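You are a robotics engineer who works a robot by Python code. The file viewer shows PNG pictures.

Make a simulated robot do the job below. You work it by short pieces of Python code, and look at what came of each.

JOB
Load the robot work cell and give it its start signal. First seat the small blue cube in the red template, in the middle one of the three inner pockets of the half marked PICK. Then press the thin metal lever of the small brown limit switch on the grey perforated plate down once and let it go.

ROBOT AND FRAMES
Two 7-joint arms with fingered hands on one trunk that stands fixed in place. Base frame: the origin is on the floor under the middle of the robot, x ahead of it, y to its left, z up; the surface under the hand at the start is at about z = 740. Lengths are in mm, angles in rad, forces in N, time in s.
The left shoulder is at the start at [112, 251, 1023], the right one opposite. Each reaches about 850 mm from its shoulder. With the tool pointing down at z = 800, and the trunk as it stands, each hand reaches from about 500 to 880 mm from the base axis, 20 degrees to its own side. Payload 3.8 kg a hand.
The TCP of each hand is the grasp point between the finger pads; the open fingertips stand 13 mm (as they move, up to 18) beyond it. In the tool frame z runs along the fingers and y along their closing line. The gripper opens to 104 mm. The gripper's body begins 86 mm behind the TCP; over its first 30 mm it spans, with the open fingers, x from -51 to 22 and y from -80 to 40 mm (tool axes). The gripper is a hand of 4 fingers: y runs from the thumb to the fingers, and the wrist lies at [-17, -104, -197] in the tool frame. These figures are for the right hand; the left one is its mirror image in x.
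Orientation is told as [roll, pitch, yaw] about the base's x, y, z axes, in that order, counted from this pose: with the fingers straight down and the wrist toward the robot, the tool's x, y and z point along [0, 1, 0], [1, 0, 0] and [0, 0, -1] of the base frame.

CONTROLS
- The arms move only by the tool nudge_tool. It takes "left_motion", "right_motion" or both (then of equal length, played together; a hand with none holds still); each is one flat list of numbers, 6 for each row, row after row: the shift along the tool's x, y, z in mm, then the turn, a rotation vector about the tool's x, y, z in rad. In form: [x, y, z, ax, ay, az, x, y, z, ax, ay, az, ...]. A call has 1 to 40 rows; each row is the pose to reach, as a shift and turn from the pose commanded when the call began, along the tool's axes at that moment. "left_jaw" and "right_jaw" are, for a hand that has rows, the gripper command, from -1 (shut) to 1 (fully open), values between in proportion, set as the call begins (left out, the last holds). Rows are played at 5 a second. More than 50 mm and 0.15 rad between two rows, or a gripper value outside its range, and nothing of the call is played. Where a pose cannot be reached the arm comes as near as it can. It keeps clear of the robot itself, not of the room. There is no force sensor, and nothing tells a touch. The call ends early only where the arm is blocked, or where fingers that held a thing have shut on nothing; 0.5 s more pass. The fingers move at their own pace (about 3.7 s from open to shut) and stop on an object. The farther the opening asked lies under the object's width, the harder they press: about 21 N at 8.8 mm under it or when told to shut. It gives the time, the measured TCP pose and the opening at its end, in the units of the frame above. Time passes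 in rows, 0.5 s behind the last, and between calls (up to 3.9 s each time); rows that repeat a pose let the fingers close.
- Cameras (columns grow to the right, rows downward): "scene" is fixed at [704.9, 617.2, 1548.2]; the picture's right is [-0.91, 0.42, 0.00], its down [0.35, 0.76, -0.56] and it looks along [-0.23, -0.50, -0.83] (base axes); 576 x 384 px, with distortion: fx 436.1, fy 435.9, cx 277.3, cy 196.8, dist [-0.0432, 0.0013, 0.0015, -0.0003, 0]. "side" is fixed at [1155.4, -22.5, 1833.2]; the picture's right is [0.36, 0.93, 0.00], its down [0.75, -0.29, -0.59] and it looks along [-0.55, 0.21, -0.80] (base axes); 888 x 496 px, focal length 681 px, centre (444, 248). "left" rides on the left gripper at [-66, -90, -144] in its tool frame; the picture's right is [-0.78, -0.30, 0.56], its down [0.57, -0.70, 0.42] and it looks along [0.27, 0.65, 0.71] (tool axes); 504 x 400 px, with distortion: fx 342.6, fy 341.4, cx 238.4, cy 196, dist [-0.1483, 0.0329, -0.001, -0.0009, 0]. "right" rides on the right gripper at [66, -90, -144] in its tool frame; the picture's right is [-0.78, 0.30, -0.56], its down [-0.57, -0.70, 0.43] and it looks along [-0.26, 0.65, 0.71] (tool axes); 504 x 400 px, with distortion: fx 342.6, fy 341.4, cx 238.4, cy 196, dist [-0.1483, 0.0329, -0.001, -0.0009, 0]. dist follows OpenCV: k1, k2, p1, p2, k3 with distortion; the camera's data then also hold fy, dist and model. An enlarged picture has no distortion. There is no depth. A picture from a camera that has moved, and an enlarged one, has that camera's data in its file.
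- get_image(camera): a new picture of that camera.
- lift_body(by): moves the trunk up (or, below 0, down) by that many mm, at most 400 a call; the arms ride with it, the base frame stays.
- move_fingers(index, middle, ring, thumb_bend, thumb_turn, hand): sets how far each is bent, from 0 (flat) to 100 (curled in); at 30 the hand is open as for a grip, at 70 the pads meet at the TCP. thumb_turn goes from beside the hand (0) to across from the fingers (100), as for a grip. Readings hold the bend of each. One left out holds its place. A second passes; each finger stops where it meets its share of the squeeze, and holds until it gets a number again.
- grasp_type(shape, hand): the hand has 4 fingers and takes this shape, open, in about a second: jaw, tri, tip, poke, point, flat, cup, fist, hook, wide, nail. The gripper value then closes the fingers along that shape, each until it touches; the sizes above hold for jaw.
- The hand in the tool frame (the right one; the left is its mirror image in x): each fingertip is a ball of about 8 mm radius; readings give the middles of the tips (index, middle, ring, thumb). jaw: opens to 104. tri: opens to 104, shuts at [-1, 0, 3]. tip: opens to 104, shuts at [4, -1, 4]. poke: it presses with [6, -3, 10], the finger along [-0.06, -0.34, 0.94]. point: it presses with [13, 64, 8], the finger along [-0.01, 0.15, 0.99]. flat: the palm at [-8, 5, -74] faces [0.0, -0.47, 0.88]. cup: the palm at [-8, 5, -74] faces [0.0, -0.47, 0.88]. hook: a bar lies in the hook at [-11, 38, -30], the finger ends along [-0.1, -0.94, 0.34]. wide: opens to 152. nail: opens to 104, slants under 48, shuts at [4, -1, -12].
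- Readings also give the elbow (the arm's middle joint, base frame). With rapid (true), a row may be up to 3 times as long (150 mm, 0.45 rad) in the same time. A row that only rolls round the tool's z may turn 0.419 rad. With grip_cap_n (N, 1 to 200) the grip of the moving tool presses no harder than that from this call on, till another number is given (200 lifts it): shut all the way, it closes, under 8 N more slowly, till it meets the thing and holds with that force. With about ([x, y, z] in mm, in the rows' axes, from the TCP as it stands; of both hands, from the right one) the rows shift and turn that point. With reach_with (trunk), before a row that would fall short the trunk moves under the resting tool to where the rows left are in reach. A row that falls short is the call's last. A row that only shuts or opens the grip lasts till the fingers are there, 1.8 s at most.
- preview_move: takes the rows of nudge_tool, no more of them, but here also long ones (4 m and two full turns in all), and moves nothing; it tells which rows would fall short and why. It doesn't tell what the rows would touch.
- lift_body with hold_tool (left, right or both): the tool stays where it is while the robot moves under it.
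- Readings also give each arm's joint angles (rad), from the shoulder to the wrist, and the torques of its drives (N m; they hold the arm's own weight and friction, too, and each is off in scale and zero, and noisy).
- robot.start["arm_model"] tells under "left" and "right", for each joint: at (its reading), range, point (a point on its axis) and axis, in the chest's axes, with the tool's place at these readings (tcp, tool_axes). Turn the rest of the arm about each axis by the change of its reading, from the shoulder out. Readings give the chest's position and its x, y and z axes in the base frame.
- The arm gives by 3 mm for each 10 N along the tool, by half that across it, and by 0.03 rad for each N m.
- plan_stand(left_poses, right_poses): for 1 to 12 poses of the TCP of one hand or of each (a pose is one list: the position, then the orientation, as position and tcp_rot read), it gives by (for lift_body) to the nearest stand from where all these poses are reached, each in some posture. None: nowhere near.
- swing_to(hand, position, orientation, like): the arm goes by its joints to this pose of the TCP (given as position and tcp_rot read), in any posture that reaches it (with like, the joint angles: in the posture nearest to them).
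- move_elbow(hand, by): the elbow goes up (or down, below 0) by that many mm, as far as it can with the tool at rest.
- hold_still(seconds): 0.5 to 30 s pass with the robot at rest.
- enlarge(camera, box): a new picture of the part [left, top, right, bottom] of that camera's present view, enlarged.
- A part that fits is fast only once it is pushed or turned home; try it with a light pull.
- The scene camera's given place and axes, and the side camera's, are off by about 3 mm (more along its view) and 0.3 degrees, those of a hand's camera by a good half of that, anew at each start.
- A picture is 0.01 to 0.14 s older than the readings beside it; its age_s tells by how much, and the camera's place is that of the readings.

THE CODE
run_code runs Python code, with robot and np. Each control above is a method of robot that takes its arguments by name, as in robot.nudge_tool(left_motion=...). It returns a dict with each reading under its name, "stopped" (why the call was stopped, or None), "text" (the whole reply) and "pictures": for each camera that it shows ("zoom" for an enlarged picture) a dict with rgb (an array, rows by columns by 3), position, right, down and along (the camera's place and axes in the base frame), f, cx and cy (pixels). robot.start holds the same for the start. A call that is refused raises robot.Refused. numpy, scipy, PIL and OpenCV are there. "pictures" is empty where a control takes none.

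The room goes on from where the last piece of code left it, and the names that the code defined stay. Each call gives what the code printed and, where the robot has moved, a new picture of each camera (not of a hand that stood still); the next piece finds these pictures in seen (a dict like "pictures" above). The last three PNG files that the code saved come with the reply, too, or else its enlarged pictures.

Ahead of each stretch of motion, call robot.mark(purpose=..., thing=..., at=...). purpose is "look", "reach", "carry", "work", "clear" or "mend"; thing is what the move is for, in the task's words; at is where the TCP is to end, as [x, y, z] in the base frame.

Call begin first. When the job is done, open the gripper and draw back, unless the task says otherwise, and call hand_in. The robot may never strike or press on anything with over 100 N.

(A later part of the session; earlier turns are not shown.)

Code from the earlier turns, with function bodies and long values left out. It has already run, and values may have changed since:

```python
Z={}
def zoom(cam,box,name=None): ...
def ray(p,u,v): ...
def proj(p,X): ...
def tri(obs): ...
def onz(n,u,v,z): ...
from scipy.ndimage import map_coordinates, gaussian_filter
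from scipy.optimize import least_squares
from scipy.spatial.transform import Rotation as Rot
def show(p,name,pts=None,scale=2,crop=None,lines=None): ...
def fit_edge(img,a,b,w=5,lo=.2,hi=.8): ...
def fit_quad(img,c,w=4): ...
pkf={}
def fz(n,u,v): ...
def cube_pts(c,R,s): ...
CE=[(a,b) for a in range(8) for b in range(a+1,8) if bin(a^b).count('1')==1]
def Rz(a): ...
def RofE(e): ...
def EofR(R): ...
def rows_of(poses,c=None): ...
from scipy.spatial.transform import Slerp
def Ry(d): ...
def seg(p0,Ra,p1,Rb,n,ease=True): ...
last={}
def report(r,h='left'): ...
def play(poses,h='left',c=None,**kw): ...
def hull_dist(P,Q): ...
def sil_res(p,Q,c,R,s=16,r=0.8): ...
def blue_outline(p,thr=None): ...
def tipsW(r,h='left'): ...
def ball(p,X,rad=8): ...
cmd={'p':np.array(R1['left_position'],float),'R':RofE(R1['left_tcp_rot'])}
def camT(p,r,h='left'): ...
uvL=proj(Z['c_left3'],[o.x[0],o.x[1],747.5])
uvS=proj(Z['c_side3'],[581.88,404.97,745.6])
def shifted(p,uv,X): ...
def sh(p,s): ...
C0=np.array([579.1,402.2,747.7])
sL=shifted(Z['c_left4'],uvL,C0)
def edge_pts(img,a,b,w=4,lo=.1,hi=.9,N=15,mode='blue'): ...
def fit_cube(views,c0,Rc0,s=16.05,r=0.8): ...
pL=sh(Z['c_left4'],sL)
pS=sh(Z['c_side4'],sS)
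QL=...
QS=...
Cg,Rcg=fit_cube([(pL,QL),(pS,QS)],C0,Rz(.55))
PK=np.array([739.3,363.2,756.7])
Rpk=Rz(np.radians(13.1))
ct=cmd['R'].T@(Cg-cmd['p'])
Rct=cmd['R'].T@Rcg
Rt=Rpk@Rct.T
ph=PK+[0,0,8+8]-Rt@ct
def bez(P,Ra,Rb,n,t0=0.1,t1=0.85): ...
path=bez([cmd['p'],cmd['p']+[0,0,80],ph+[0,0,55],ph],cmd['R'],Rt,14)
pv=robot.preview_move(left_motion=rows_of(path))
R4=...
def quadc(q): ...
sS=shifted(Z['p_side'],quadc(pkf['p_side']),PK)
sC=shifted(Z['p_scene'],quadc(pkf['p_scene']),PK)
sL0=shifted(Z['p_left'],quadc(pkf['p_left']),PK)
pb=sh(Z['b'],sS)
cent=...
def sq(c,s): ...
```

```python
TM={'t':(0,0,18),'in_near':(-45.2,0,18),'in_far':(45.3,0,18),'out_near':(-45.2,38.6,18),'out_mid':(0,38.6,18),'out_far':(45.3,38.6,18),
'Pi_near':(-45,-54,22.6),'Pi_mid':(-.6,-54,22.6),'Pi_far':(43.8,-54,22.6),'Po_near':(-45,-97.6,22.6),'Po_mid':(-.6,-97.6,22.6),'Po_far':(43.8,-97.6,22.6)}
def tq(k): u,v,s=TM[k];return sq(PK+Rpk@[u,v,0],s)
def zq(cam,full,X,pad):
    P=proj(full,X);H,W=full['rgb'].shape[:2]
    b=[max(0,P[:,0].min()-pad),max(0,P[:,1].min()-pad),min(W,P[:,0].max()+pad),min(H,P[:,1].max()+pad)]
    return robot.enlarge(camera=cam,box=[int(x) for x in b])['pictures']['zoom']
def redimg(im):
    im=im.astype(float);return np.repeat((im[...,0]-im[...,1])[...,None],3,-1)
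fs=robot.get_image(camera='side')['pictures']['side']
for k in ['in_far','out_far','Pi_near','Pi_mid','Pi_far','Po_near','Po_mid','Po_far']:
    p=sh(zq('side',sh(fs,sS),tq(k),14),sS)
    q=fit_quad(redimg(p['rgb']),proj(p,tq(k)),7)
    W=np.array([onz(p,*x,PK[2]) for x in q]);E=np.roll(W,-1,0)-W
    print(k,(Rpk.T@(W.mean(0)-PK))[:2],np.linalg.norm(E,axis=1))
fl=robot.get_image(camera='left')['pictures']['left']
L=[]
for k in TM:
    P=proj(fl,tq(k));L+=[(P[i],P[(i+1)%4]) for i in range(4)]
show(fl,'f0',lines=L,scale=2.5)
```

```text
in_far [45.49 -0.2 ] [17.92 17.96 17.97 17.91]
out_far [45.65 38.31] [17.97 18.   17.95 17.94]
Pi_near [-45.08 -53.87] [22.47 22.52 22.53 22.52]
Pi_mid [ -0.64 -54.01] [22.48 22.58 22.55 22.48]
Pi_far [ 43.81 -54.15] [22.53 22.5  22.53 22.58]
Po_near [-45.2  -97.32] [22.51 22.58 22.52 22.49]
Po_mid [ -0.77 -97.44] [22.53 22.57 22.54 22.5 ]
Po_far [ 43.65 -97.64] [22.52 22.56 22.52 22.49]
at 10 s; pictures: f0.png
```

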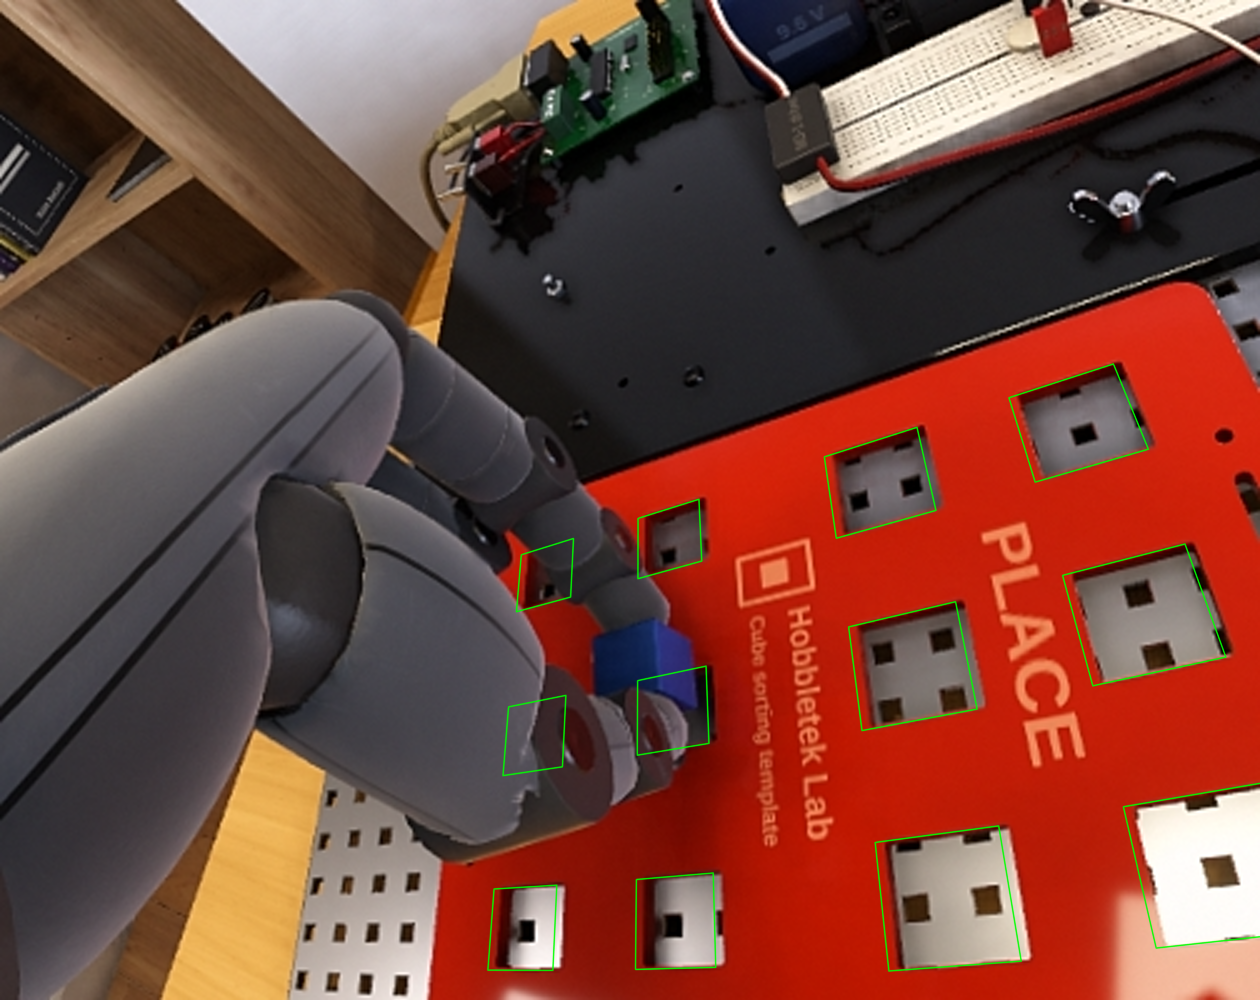

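```python
TM={'t':(0,0,18),'in_near':(-45.45,0,18),'in_far':(45.45,0,18),'out_near':(-45.45,38.5,18),'out_mid':(0,38.5,18),'out_far':(45.45,38.5,18),
'Pi_near':(-44.9,-54,22.55),'Pi_mid':(-.47,-54,22.55),'Pi_far':(43.97,-54,22.55),'Po_near':(-44.9,-97.46,22.55),'Po_mid':(-.47,-97.46,22.55),'Po_far':(43.97,-97.46,22.55)}
def corr(p,x):
    q=dict(p);R=Rot.from_rotvec(x[3:]).as_matrix();q['position']=p['position']+x[:3]
    for k in('right','down','along'): q[k]=R@p[k]
    return q
def pnp(obs,x0=np.zeros(6),sp=4,sr=.007):
    def res(x):
        return np.concatenate([((proj(corr(p,x),X)-q)*((X.mean(0)-p['position'])@p['along'])/p['f']).ravel() for p,X,q in obs])
    o=least_squares(lambda x:np.r_[res(x)/.07,x[:3]/sp,x[3:]/sr],x0,x_scale=[1,1,1,.002,.002,.002],loss='soft_l1',f_scale=2)
    print('pnp',o.x[:3],np.degrees(o.x[3:]),'rms',np.std(res(o.x)),'max',np.abs(res(o.x)).max());return o.x
obsS=[(Z['p_side'],tq('t'),fit_quad(redimg(Z['p_side']['rgb']),pkf['p_side'],5))]
for k in ['in_far','out_far','Pi_near','Pi_mid','Pi_far','Po_near','Po_mid','Po_far']:
    p=zq('side',sh(fs,sS),tq(k),14);obsS.append((p,tq(k),fit_quad(redimg(p['rgb']),proj(sh(p,sS),tq(k)),7)))
xS=pnp(obsS,np.r_[sS,0,0,0])
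def reg_left(keys=['in_far','in_near','out_near','Pi_near','Pi_mid','Pi_far','Po_mid','Po_far']):
    fl=robot.get_image(camera='left')['pictures']['left']
    ps=[zq('left',fl,tq(k),22) for k in keys];x=np.zeros(6)
    for w in (22,5):
        x=pnp([(p,tq(k),fit_quad(redimg(p['rgb']),proj(corr(p,x),tq(k)),w)) for p,k in zip(ps,keys)],x)
    return x
xL=reg_left()
pL=corr(zoom('left',[220,236,296,296],'c_left5'),xL);pS=corr(zoom('side',[545,358,595,386],'c_side5'),xS)
```

```text
pnp [-0.78 -1.75 -0.3 ] [0.06 0.04 0.19] rms 0.03616104138044835 max 0.08969649909321345
pnp [0.18 1.07 0.61] [0.11 0.17 0.23] rms 0.6059381631515955 max 4.342523466600242
pnp [0.09 0.95 0.51] [0.15 0.14 0.23] rms 0.13362656356887842 max 0.3839860741706162
c_left5 (396, 504, 3) {'position': array([695.7, 261.8, 921.2]), 'right': array([ 0.22, -0.81, -0.55]), 'down': array([-0.87,  0.09, -0.48]), 'along': array([ 0.44,  0.58, -0.69]), 'f': 2185.5, 'cx': 124.1, 'cy': -256.9, 'age_s': 0.119}
c_side5 (496, 888, 3) {'position': array([1155.4,  -22.5, 1833.2]), 'right': array([0.36, 0.93, 0.  ]), 'down': array([ 0.75, -0.29, -0.59]), 'along': array([-0.55,  0.21, -0.8 ]), 'f': 10902.0, 'cx': -1572.0, 'cy': -1736.0, 'age_s': 0.09}
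at 10 s; pictures: c_left5.png, c_side5.png
```

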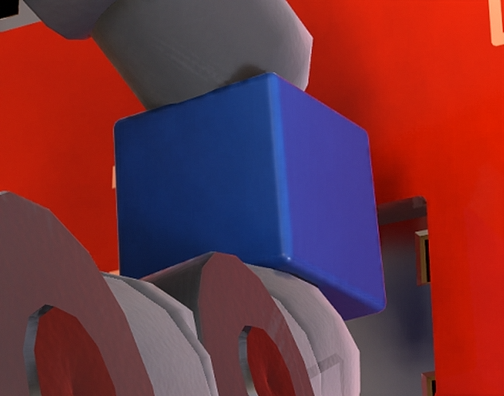

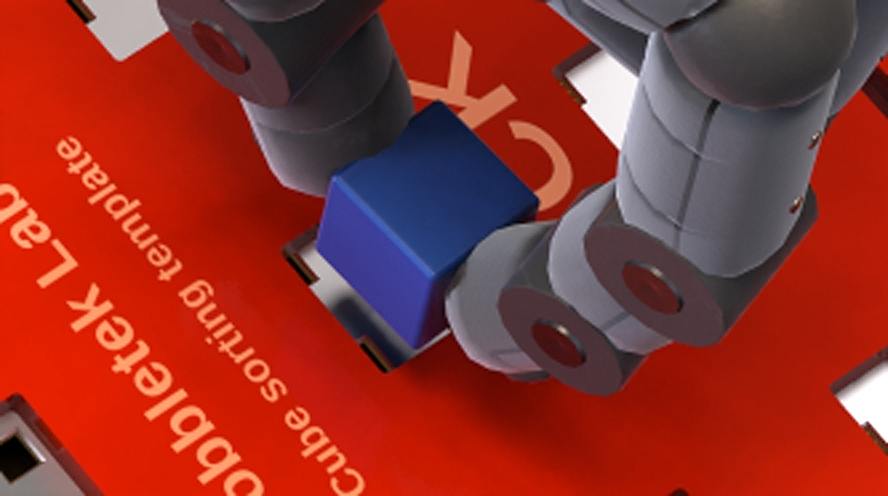

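```python
segL=[((114,122),(146,111)),((235,83),(273,71)),((114,124),(120,274)),((274,72),(368,131)),((368,132),(386,309)),((384,311),(346,320))]
segS=[((439,100),(539,200)),((438,100),(415,114)),((350,165),(333,177)),((331,180),(317,246)),((317,247),(415,350)),((417,350),(449,327))]
QL=np.vstack([edge_pts(pL['rgb'],a,b) for a,b in segL]);QS=np.vstack([edge_pts(pS['rgb'],a,b) for a,b in segS])
for s,rr in[(16,.8),(16.1,1.0),(16,.6)]:
    Ch,Rch=fit_cube([(pL,QL),(pS,QS)],PK+[0,0,16],Rpk,s,rr);print(Rpk.T@(Ch-PK))
c1,_=fit_cube([(pL,QL)],PK+[0,0,16],Rpk,16,.8);print(Rpk.T@(c1-PK))
Ch,Rch=fit_cube([(pL,QL),(pS,QS)],PK+[0,0,16],Rpk,16,.8)
T=tipsW(R4)
for i,(p,Q) in enumerate([(pL,QL),(pS,QS)]):
    P=proj(p,cube_pts(Ch,Rch,16));K=proj(p,tq('t'))
    show(p,'f%d'%i,scale=2.5,crop=None if i==0 else (230,60,640,420),pts=Q,lines=[(P[a],P[b]) for a,b in CE]+[(K[j],K[(j+1)%4]) for j in range(4)])
print(T[[0,3]]-Ch)
```

```text
cube [742.18 362.89 773.55] [-1.02 -2.1  16.6 ] rms 0.1385615421151632
[ 2.74 -0.96 16.85]
cube [742.18 362.88 773.56] [-1.04 -2.05 16.59] rms 0.14096072698532575
[ 2.74 -0.97 16.86]
cube [742.16 362.97 773.45] [-1.32 -2.2  16.59] rms 0.13864711934975318
[ 2.74 -0.87 16.75]
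cube [742.03 362.86 773.85] [-1.7  -2.09 16.45] rms 0.023740019775805556
[ 2.58 -0.95 17.15]
cube [742.18 362.89 773.55] [-1.02 -2.1  16.6 ] rms 0.1385615421151632
[[ 14.4    2.08   3.5 ]
 [-12.37  -6.08   2.92]]
at 10 s; pictures: f0.png, f1.png
```

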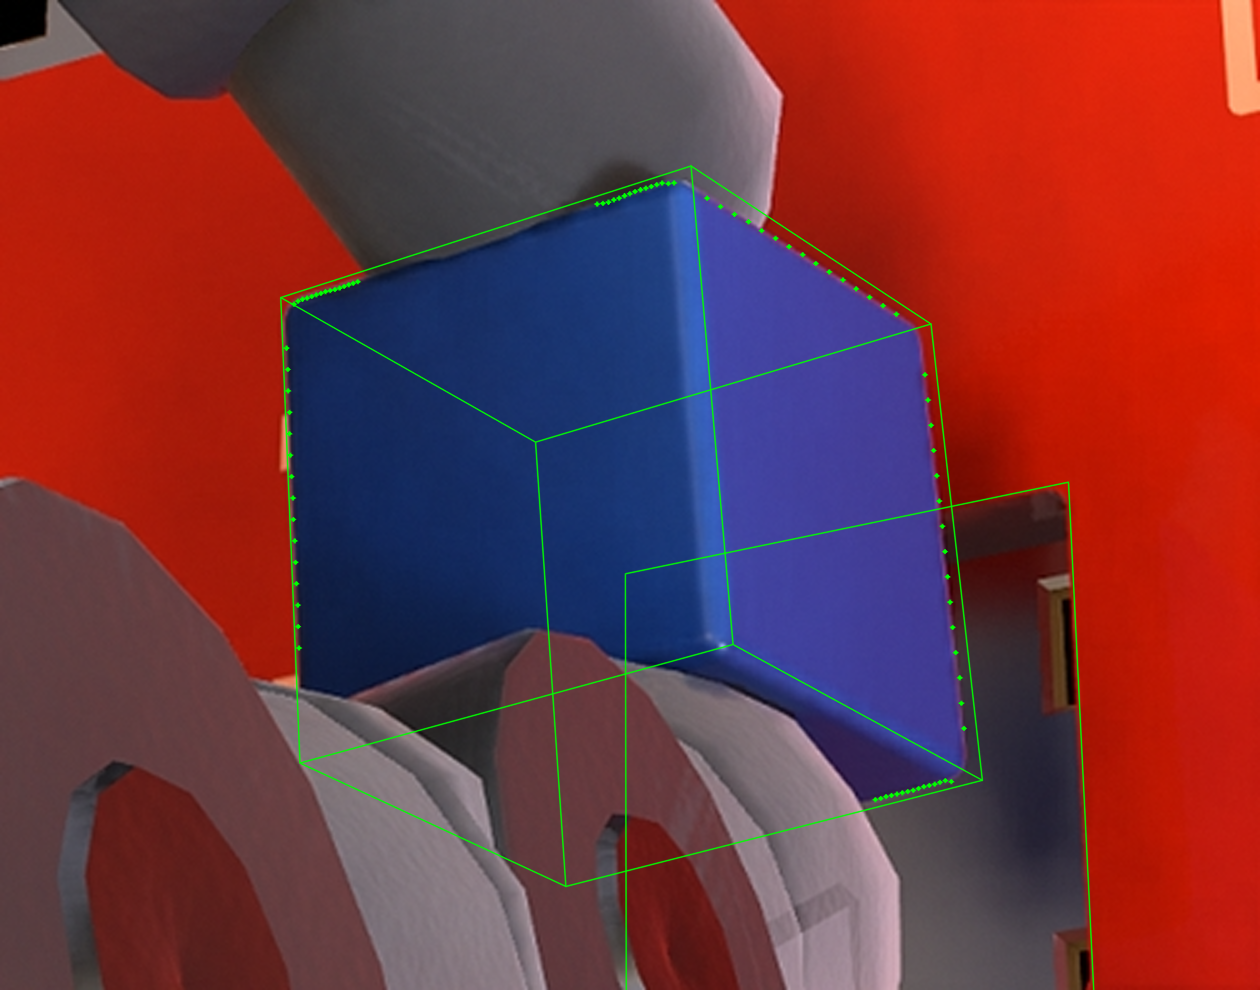

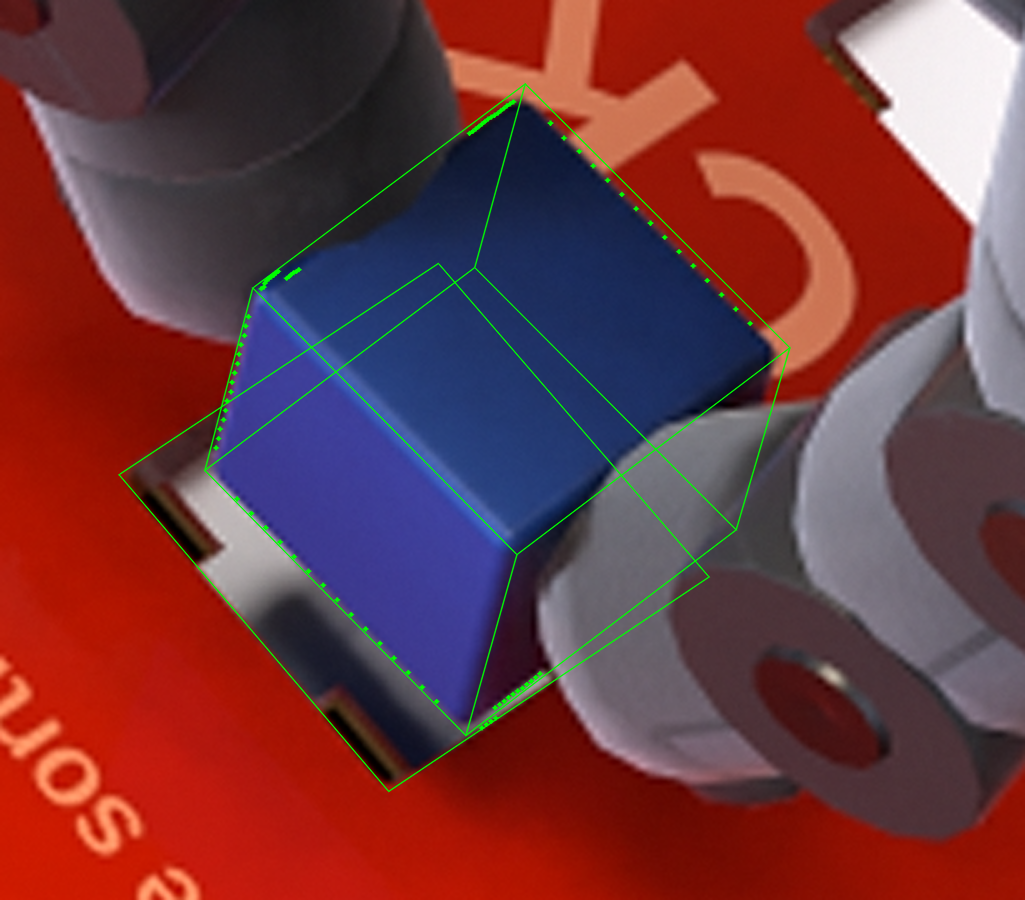

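```python
ct=cmd['R'].T@(Ch-cmd['p']);Rct=cmd['R'].T@Rch
Rt=Rpk@Rct.T;pt=PK+[0,0,9.8]-Rt@ct
r=play(seg(cmd['p'],cmd['R'],pt,Rt,4));R5=dict(last)
xL=reg_left(['in_far','in_near','out_near','Pi_near','Pi_mid','Pi_far','Po_mid','Po_far'])
pL=corr(zoom('left',[220,236,296,296],'c_left6'),xL);pS=corr(zoom('side',[545,358,595,386],'c_side6'),xS)
QL=np.vstack([edge_pts(pL['rgb'],a,b,6) for a,b in segL])
c1,Rc1=fit_cube([(pL,QL)],PK+[0,0,10],Rpk,16,.8);print(Rpk.T@(c1-PK))
```

```text
stopped None t 11.5
position [739.5, 365.8, 773.0]
tcp_rot [-0.005, -0.019, 0.532]
grip_width 12.9
bend [68.0, 100.0, 100.0, 64.0, 100.0]
fingertips [[-8.3, 10.8, 3.6], [10.9, -2.0, -57.1], [29.9, -3.6, -63.9], [-0.3, -16.0, 2.5]]
joint angles [-0.965, 2.515, 0.759, 1.321, 1.279, -0.846, 1.445]
joint torques [18.18, 2.86, 4.99, -3.18, -0.53, 0.18, 0.04]
cmd [737.56 367.34 772.25] [-0.0055, -0.02, 0.5223]
pnp [ 1.05  0.87 -0.13] [ 0.15 -0.1   0.37] rms 0.32012959349842846 max 2.197679315272117
pnp [ 1.1   0.93 -0.09] [ 0.13 -0.08  0.37] rms 0.1335618196488546 max 0.4120775845127348
c_left6 (396, 504, 3) {'position': array([692.6, 263.9, 916.1]), 'right': array([ 0.15, -0.82, -0.56]), 'down': array([-0.89,  0.14, -0.44]), 'along': array([ 0.44,  0.56, -0.7 ]), 'f': 2185.5, 'cx': 124.1, 'cy': -256.9, 'age_s': 0.116}
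c_side6 (496, 888, 3) {'position': array([1155.4,  -22.5, 1833.2]), 'right': array([0.36, 0.93, 0.  ]), 'down': array([ 0.75, -0.29, -0.59]), 'along': array([-0.55,  0.21, -0.8 ]), 'f': 10902.0, 'cx': -1572.0, 'cy': -1736.0, 'age_s': 0.12}
cube [739.07 363.   767.13] [-0.58 -0.01 13.49] rms 0.02825637242614958
[-0.27 -0.14 10.43]
at 12 s; pictures: scene, left, side, c_left6.png, c_side6.png
```

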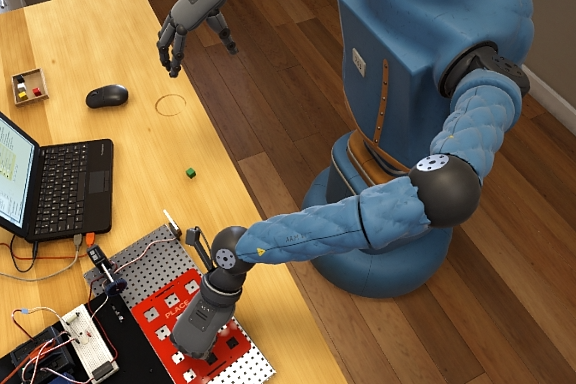

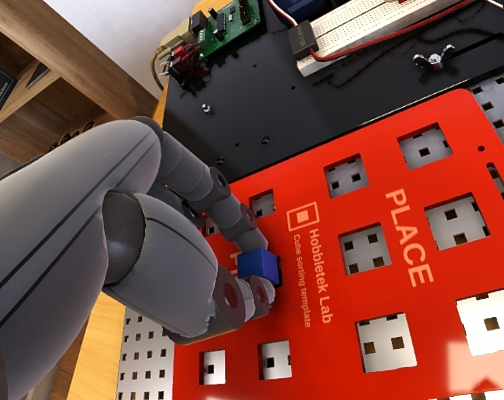

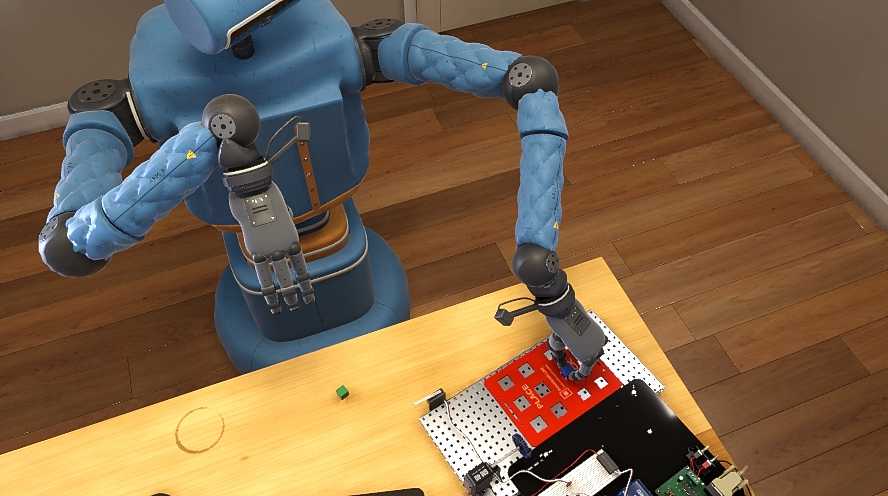

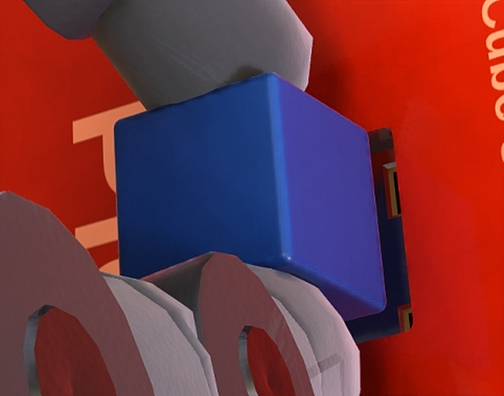

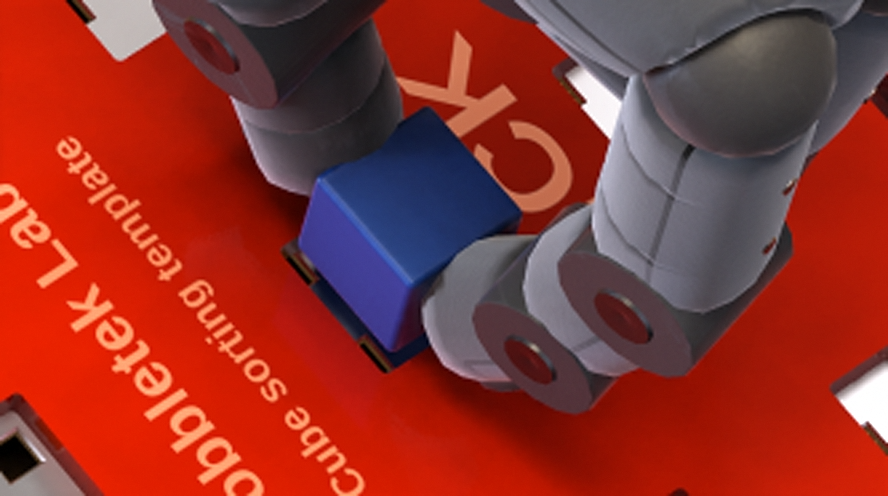

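```python
pt=cmd['p']+Rpk@[0.2,0.1,-5.0]
r=play(seg(cmd['p'],cmd['R'],pt,cmd['R'],3));R6=dict(last)
xL=reg_left(['in_far','in_near','out_near','Pi_near','Pi_mid','Pi_far','Po_mid','Po_far'])
pL=corr(zoom('left',[220,236,296,296],'c_left7'),xL);pS=corr(zoom('side',[545,358,595,386],'c_side7'),xS)
QL=np.vstack([edge_pts(pL['rgb'],a,b,5) for a,b in segL[:4]])
o=least_squares(lambda x:sil_res(pL,QL,c1+[x[0],0,x[1]],Rc1),[0,-5]);print(o.x,np.std(o.fun))
print(pL['position']-corr(Z['c_left6'],np.r_[1.1,.93,-.09,0,0,0])['position'])
```

```text
stopped None t 12.3
position [739.4, 366.5, 770.1]
tcp_rot [-0.007, -0.019, 0.533]
grip_width 12.8
bend [68.0, 100.0, 100.0, 64.0, 100.0]
fingertips [[-8.3, 10.8, 3.6], [10.9, -2.0, -57.1], [29.9, -3.6, -63.9], [-0.3, -16.0, 2.5]]
joint angles [-0.972, 2.517, 0.759, 1.318, 1.276, -0.84, 1.449]
joint torques [16.23, 2.78, 4.21, -2.97, -0.32, 0.2, -0.01]
cmd [737.73 367.48 767.25] [-0.0055, -0.02, 0.5223]
pnp [ 0.38  0.62 -0.29] [0.17 0.1  0.22] rms 0.1728001120267971 max 0.8266619837909157
pnp [ 0.39  0.64 -0.31] [0.17 0.1  0.21] rms 0.12474337218300581 max 0.3065030768272154
c_left7 (396, 504, 3) {'position': array([692.9, 264.4, 913. ]), 'right': array([ 0.15, -0.82, -0.56]), 'down': array([-0.89,  0.14, -0.44]), 'along': array([ 0.44,  0.56, -0.7 ]), 'f': 2185.5, 'cx': 124.1, 'cy': -256.9, 'age_s': 0.113}
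c_side7 (496, 888, 3) {'position': array([1155.4,  -22.5, 1833.2]), 'right': array([0.36, 0.93, 0.  ]), 'down': array([ 0.75, -0.29, -0.59]), 'along': array([-0.55,  0.21, -0.8 ]), 'f': 10902.0, 'cx': -1572.0, 'cy': -1736.0, 'age_s': 0.118}
[-0.44 -3.07] 0.04593166503592447
[-0.41  0.21 -3.32]
at 12 s; pictures: scene, side, c_left7.png, c_side7.png
```

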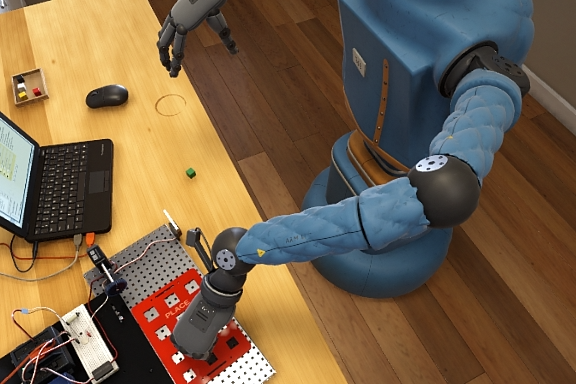

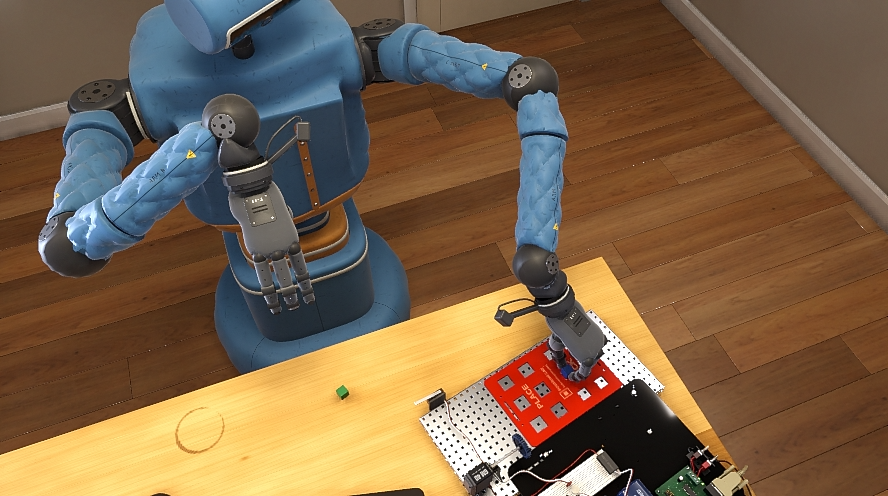

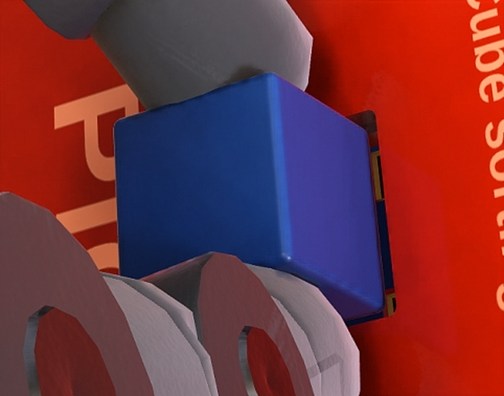

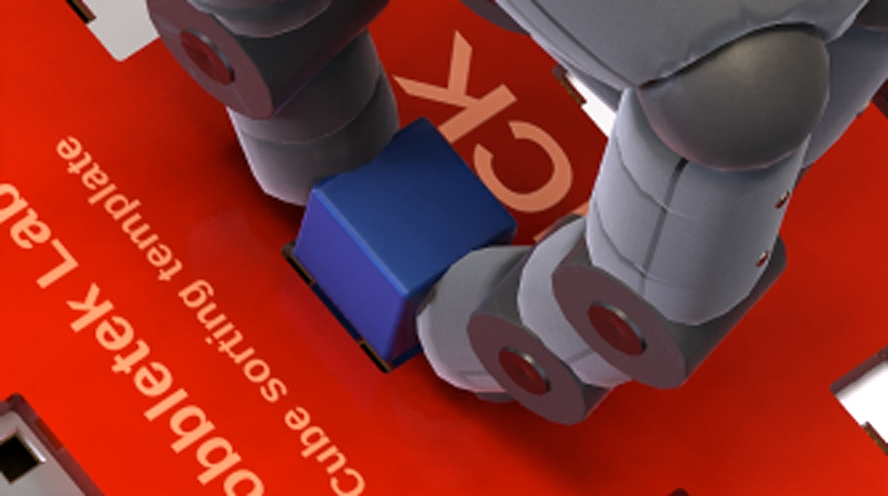

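```python
segS7=[((424,117),(516,225)),((423,117),(400,131)),((330,178),(312,188)),((310,191),(294,257)),((294,259),(387,366)),((389,366),(420,346))]
QL=np.vstack([edge_pts(pL['rgb'],a,b,2.5) for a,b in segL[:4]]+[edge_pts(pL['rgb'][...,[2,2,2]],a,b,2.5) for a,b in segL[4:]]);QS=np.vstack([edge_pts(pS['rgb'],a,b,3) for a,b in segS7[:5]])
C7,Rc7=fit_cube([(pL,QL),(pS,QS)],PK+[0,0,7],Rpk,16,.8);print(Rpk.T@(C7-PK))
c7,_=fit_cube([(pL,QL)],PK+[0,0,7],Rpk,16,.8);print(Rpk.T@(c7-PK))
T=tipsW(R6);print((T[[0,3]]-PK)@Rpk)
for i,(p,Q) in enumerate([(pL,QL),(pS,QS)]):
    P=proj(p,cube_pts(C7,Rc7,16));K=proj(p,tq('t'))
    q=dict(p);q['rgb']=(255*(p['rgb']/255.)**.6).astype(np.uint8)
    show(q,'f%d'%i,scale=2.5,crop=None if i==0 else (200,80,640,440),pts=Q,lines=[(K[j],K[(j+1)%4]) for j in range(4)]+ball(p,T[0])+ball(p,T[3]))
fr=robot.get_image(camera='right')['pictures']['right'];print(proj(fr,PK))
```

```text
cube [738.92 363.5  763.34] [-0.46  0.13 13.33] rms 0.13181949940256782
[-0.3   0.37  6.64]
cube [739.09 363.94 762.86] [ 0.1  -0.27 13.36] rms 0.06752372845546808
[-0.03  0.76  6.16]
[[ 13.71  -1.49  10.06]
 [-14.28  -1.89  10.6 ]]
[-67.22  38.6 ]
at 12 s; pictures: f0.png, f1.png
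```

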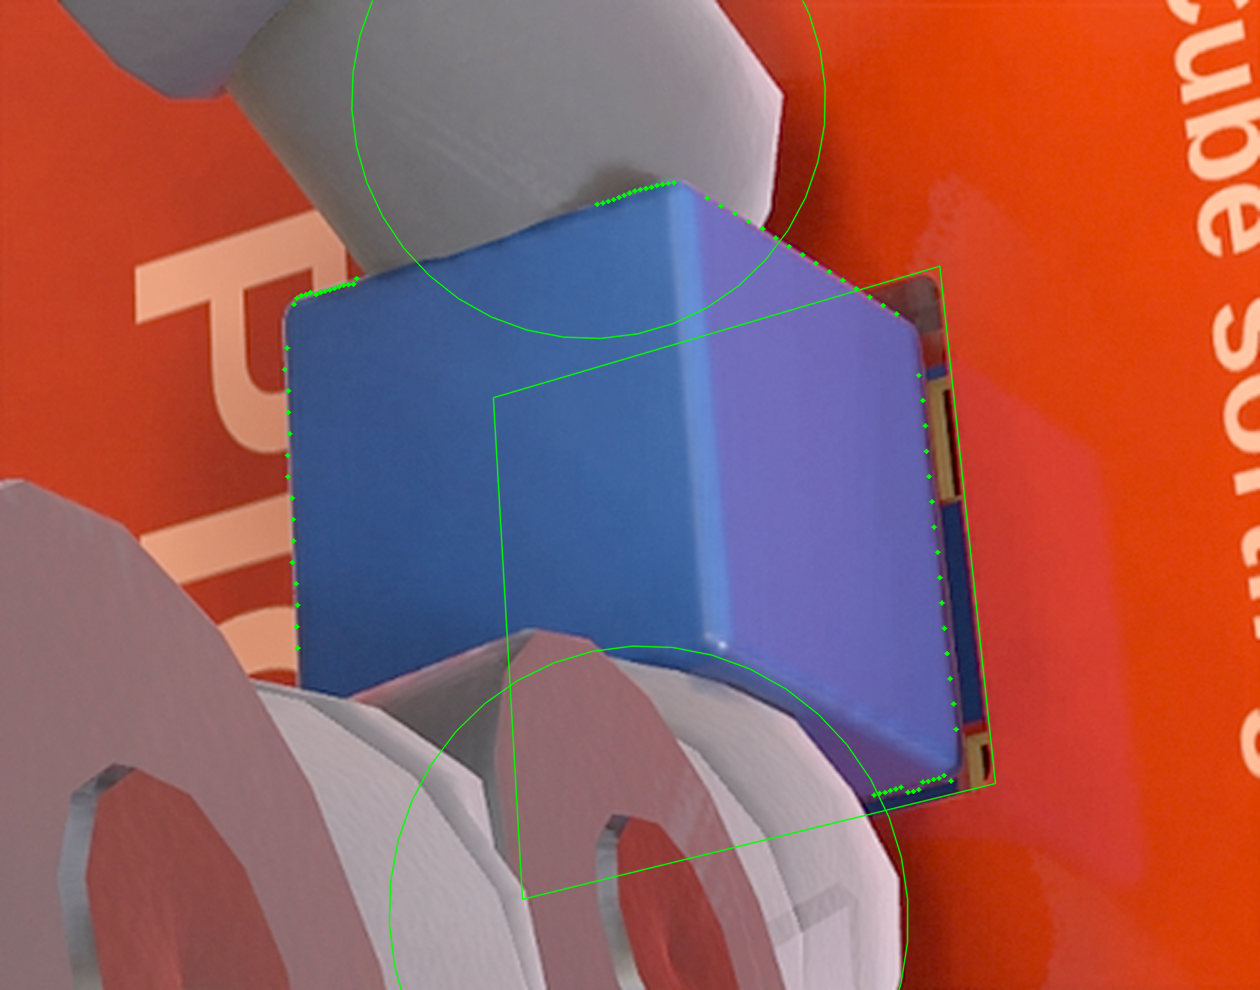

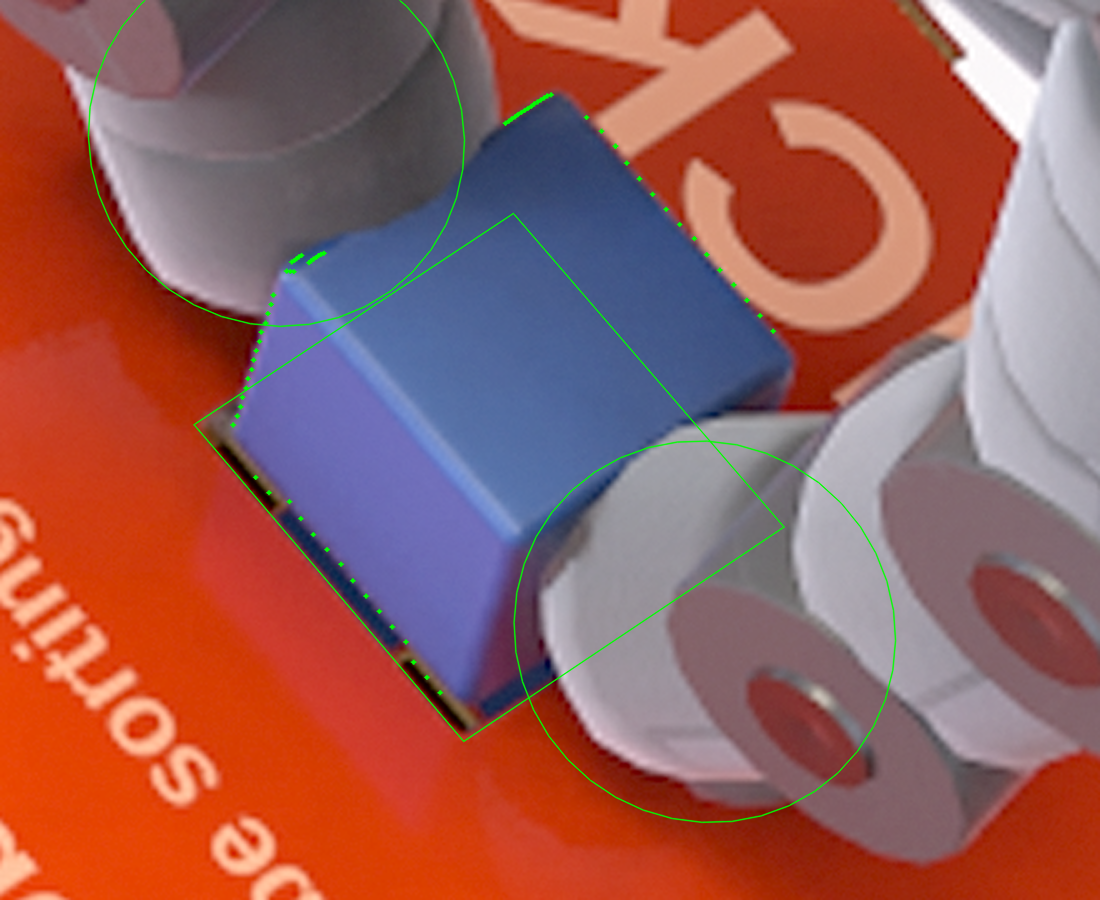

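```python
robot.mark(purpose='clear',thing='small blue cube',at=[739,366,770])
r=play([(cmd['p']+[0,0,1.0],cmd['R'])]*3,left_jaw=-0.3);R7=dict(last)
pL0=zoom('left',[220,236,296,296],'c_left8');pS=corr(zoom('side',[545,358,595,386],'c_side8'),xS)
```

```text
stopped None t 14.4
position [739.2, 366.6, 770.5]
tcp_rot [-0.005, -0.017, 0.529]
grip_width 41.7
bend [57.0, 93.0, 95.0, 52.0, 100.0]
fingertips [[-9.4, 25.6, 3.9], [11.8, -2.9, -46.3], [30.3, -7.1, -54.0], [0.5, -33.1, 3.2]]
joint angles [-0.974, 2.517, 0.761, 1.314, 1.283, -0.841, 1.44]
joint torques [15.95, 2.25, 4.21, -2.59, -0.34, 0.26, 0.05]
cmd [737.73 367.48 768.25] [-0.0055, -0.02, 0.5223]
c_left8 (396, 504, 3) {'position': array([691.6, 264.9, 912.3]), 'right': array([ 0.15, -0.82, -0.56]), 'down': array([-0.89,  0.14, -0.44]), 'along': array([ 0.44,  0.56, -0.71]), 'f': 2185.5, 'cx': 124.1, 'cy': -256.9, 'age_s': 0.107}
c_side8 (496, 888, 3) {'position': array([1155.4,  -22.5, 1833.2]), 'right': array([0.36, 0.93, 0.  ]), 'down': array([ 0.75, -0.29, -0.59]), 'along': array([-0.55,  0.21, -0.8 ]), 'f': 10902.0, 'cx': -1572.0, 'cy': -1736.0, 'age_s': 0.111}
at 14 s; pictures: scene, left, side, c_left8.png, c_side8.png
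```

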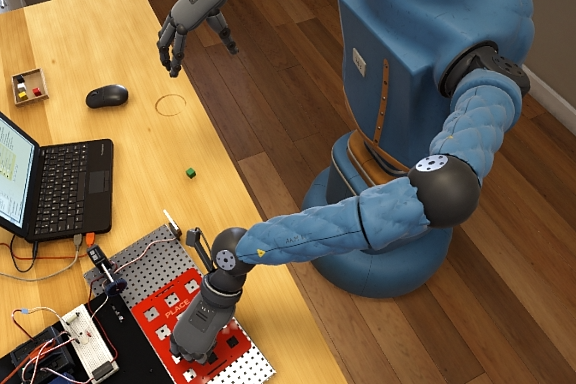

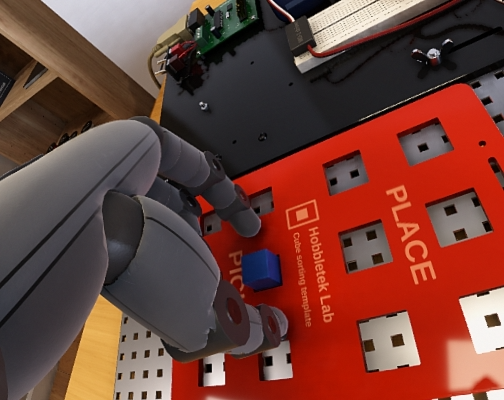

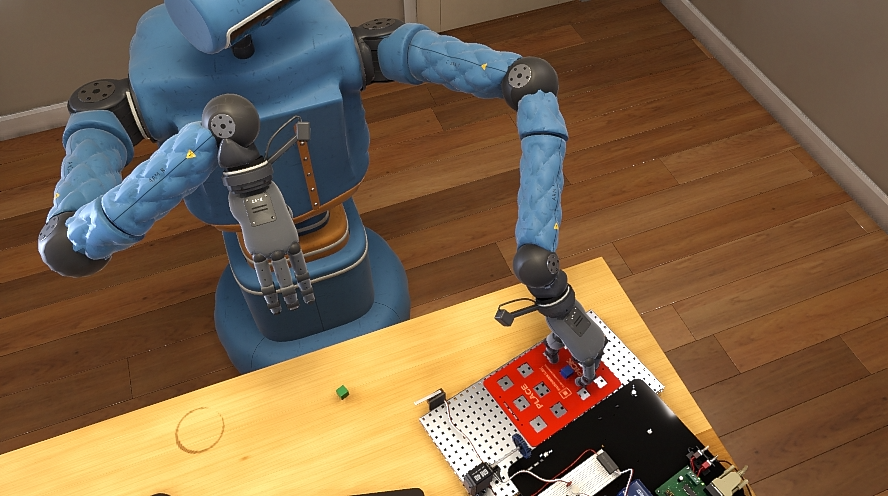

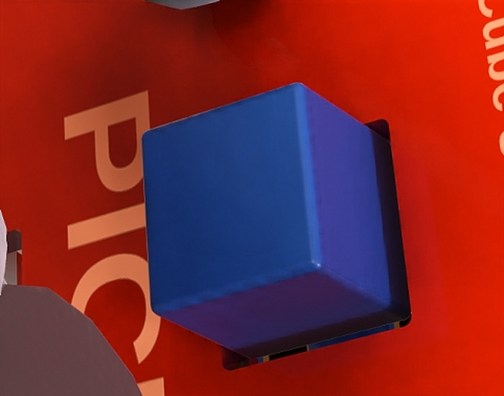

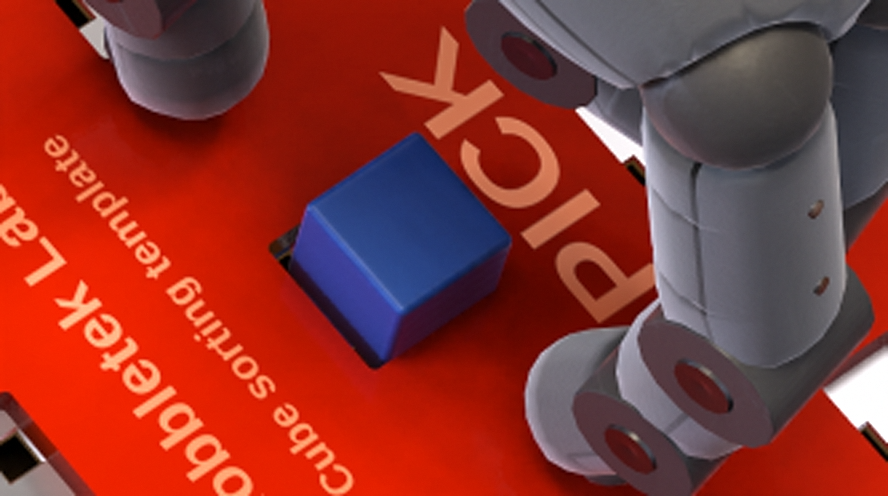

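```python
def reg_template(keys,cam='side',x=None):
    x=xS if x is None else x
    fs=robot.get_image(camera=cam)['pictures'][cam];A=[];B=[]
    for k in keys:
        p=corr(zq(cam,corr(fs,x),tq(k),14),x)
        q=fit_quad(redimg(p['rgb']),proj(p,tq(k)),22);q=fit_quad(redimg(p['rgb']),q,4)
        W=np.array([onz(p,*u,PK[2]) for u in q]);print(k,(W-tq(k)).mean(0))
        A+=list((tq(k)-PK)@Rpk);B+=list(W)
    A=np.array(A);B=np.array(B)
    o=least_squares(lambda x:((A@Rz(x[2]).T+[x[0],x[1],PK[2]])-B).ravel(),[PK[0],PK[1],.23],loss='soft_l1',f_scale=.1)
    print('template',o.x[:2],np.degrees(o.x[2]),np.std(o.fun));return np.array([o.x[0],o.x[1],PK[2]]),Rz(o.x[2])
PK0,Rpk0=PK.copy(),Rpk.copy()
PK,Rpk=reg_template(['out_far','Pi_near','Pi_mid','Pi_far','Po_near','Po_mid','Po_far'])
xL=reg_left(['Pi_near','Pi_mid','Pi_far','Po_mid','Po_far'])
pL=corr(pL0,xL)
segL8=[((142,133),(301,81)),((142,135),(153,312)),((153,314),(222,347)),((302,81),(370,129))]
segS8=[((418,131),(514,238)),((417,131),(307,204)),((306,206),(291,266)),((513,241),(498,287))]
QL=np.vstack([edge_pts(pL['rgb'],a,b,3) for a,b in segL8]+[edge_pts(pL['rgb'][...,[2,2,2]],(371,130),(391,303),3)]);QS=np.vstack([edge_pts(pS['rgb'],a,b,3) for a,b in segS8])
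C8,Rc8=fit_cube([(pL,QL),(pS,QS)],PK+[0,0,6],Rpk,16,.8);print(Rpk.T@(C8-PK))
print((cube_pts(C8,Rc8,16)-PK)@Rpk)
for i,(p,Q) in enumerate([(pL,QL),(pS,QS)]):
    P=proj(p,cube_pts(C8,Rc8,16));K=proj(p,tq('t'))
    q=dict(p);q['rgb']=(255*(p['rgb']/255.)**.6).astype(np.uint8)
    show(q,'f%d'%i,scale=2,crop=None if i==0 else (200,80,640,440),pts=Q,lines=[(K[j],K[(j+1)%4]) for j in range(4)]+[(P[a],P[b]) for a,b in CE])
T=tipsW(R7);print((T[[0,3]]-PK)@Rpk)
zoom('side',[470,305,650,455],'b2')
```

```text
out_far [-1.08 -0.87  0.  ]
Pi_near [-0.51 -1.32  0.  ]
Pi_mid [-0.53 -0.97  0.  ]
Pi_far [-0.57 -0.73  0.  ]
Po_near [-0.23 -1.17  0.  ]
Po_mid [-0.28 -0.93  0.  ]
Po_far [-0.32 -0.72  0.  ]
template [738.48 362.13] 13.426844608184698 0.046371642711562876
pnp [1.75 0.5  0.69] [ 0.2  -0.07  0.13] rms 0.016616098767869215 max 0.047908762353565164
pnp [1.78 0.51 0.72] [ 0.19 -0.06  0.13] rms 0.011710782537454131 max 0.04984028135221415
cube [739.16 363.26 760.55] [ 3.26  0.35 13.72] rms 0.36500390035314784
[0.93 0.94 3.85]
[[-7.08 -6.63 -4.55]
 [-6.98 -7.54 11.43]
 [-7.16  9.34 -3.64]
 [-7.06  8.43 12.34]
 [ 8.92 -6.55 -4.64]
 [ 9.02 -7.46 11.33]
 [ 8.84  9.42 -3.73]
 [ 8.94  8.51 12.24]]
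[[ 29.03   2.62  10.38]
 [-30.02  -4.96  10.04]]
b2 (496, 888, 3) {'position': array([1155.4,  -22.5, 1833.2]), 'right': array([0.36, 0.93, 0.  ]), 'down': array([ 0.75, -0.29, -0.59]), 'along': array([-0.55,  0.21, -0.8 ]), 'f': 2253.1, 'cx': 60.4, 'cy': -188.5, 'age_s': 0.111}
at 14 s; pictures: f0.png, f1.png, b2.png
```

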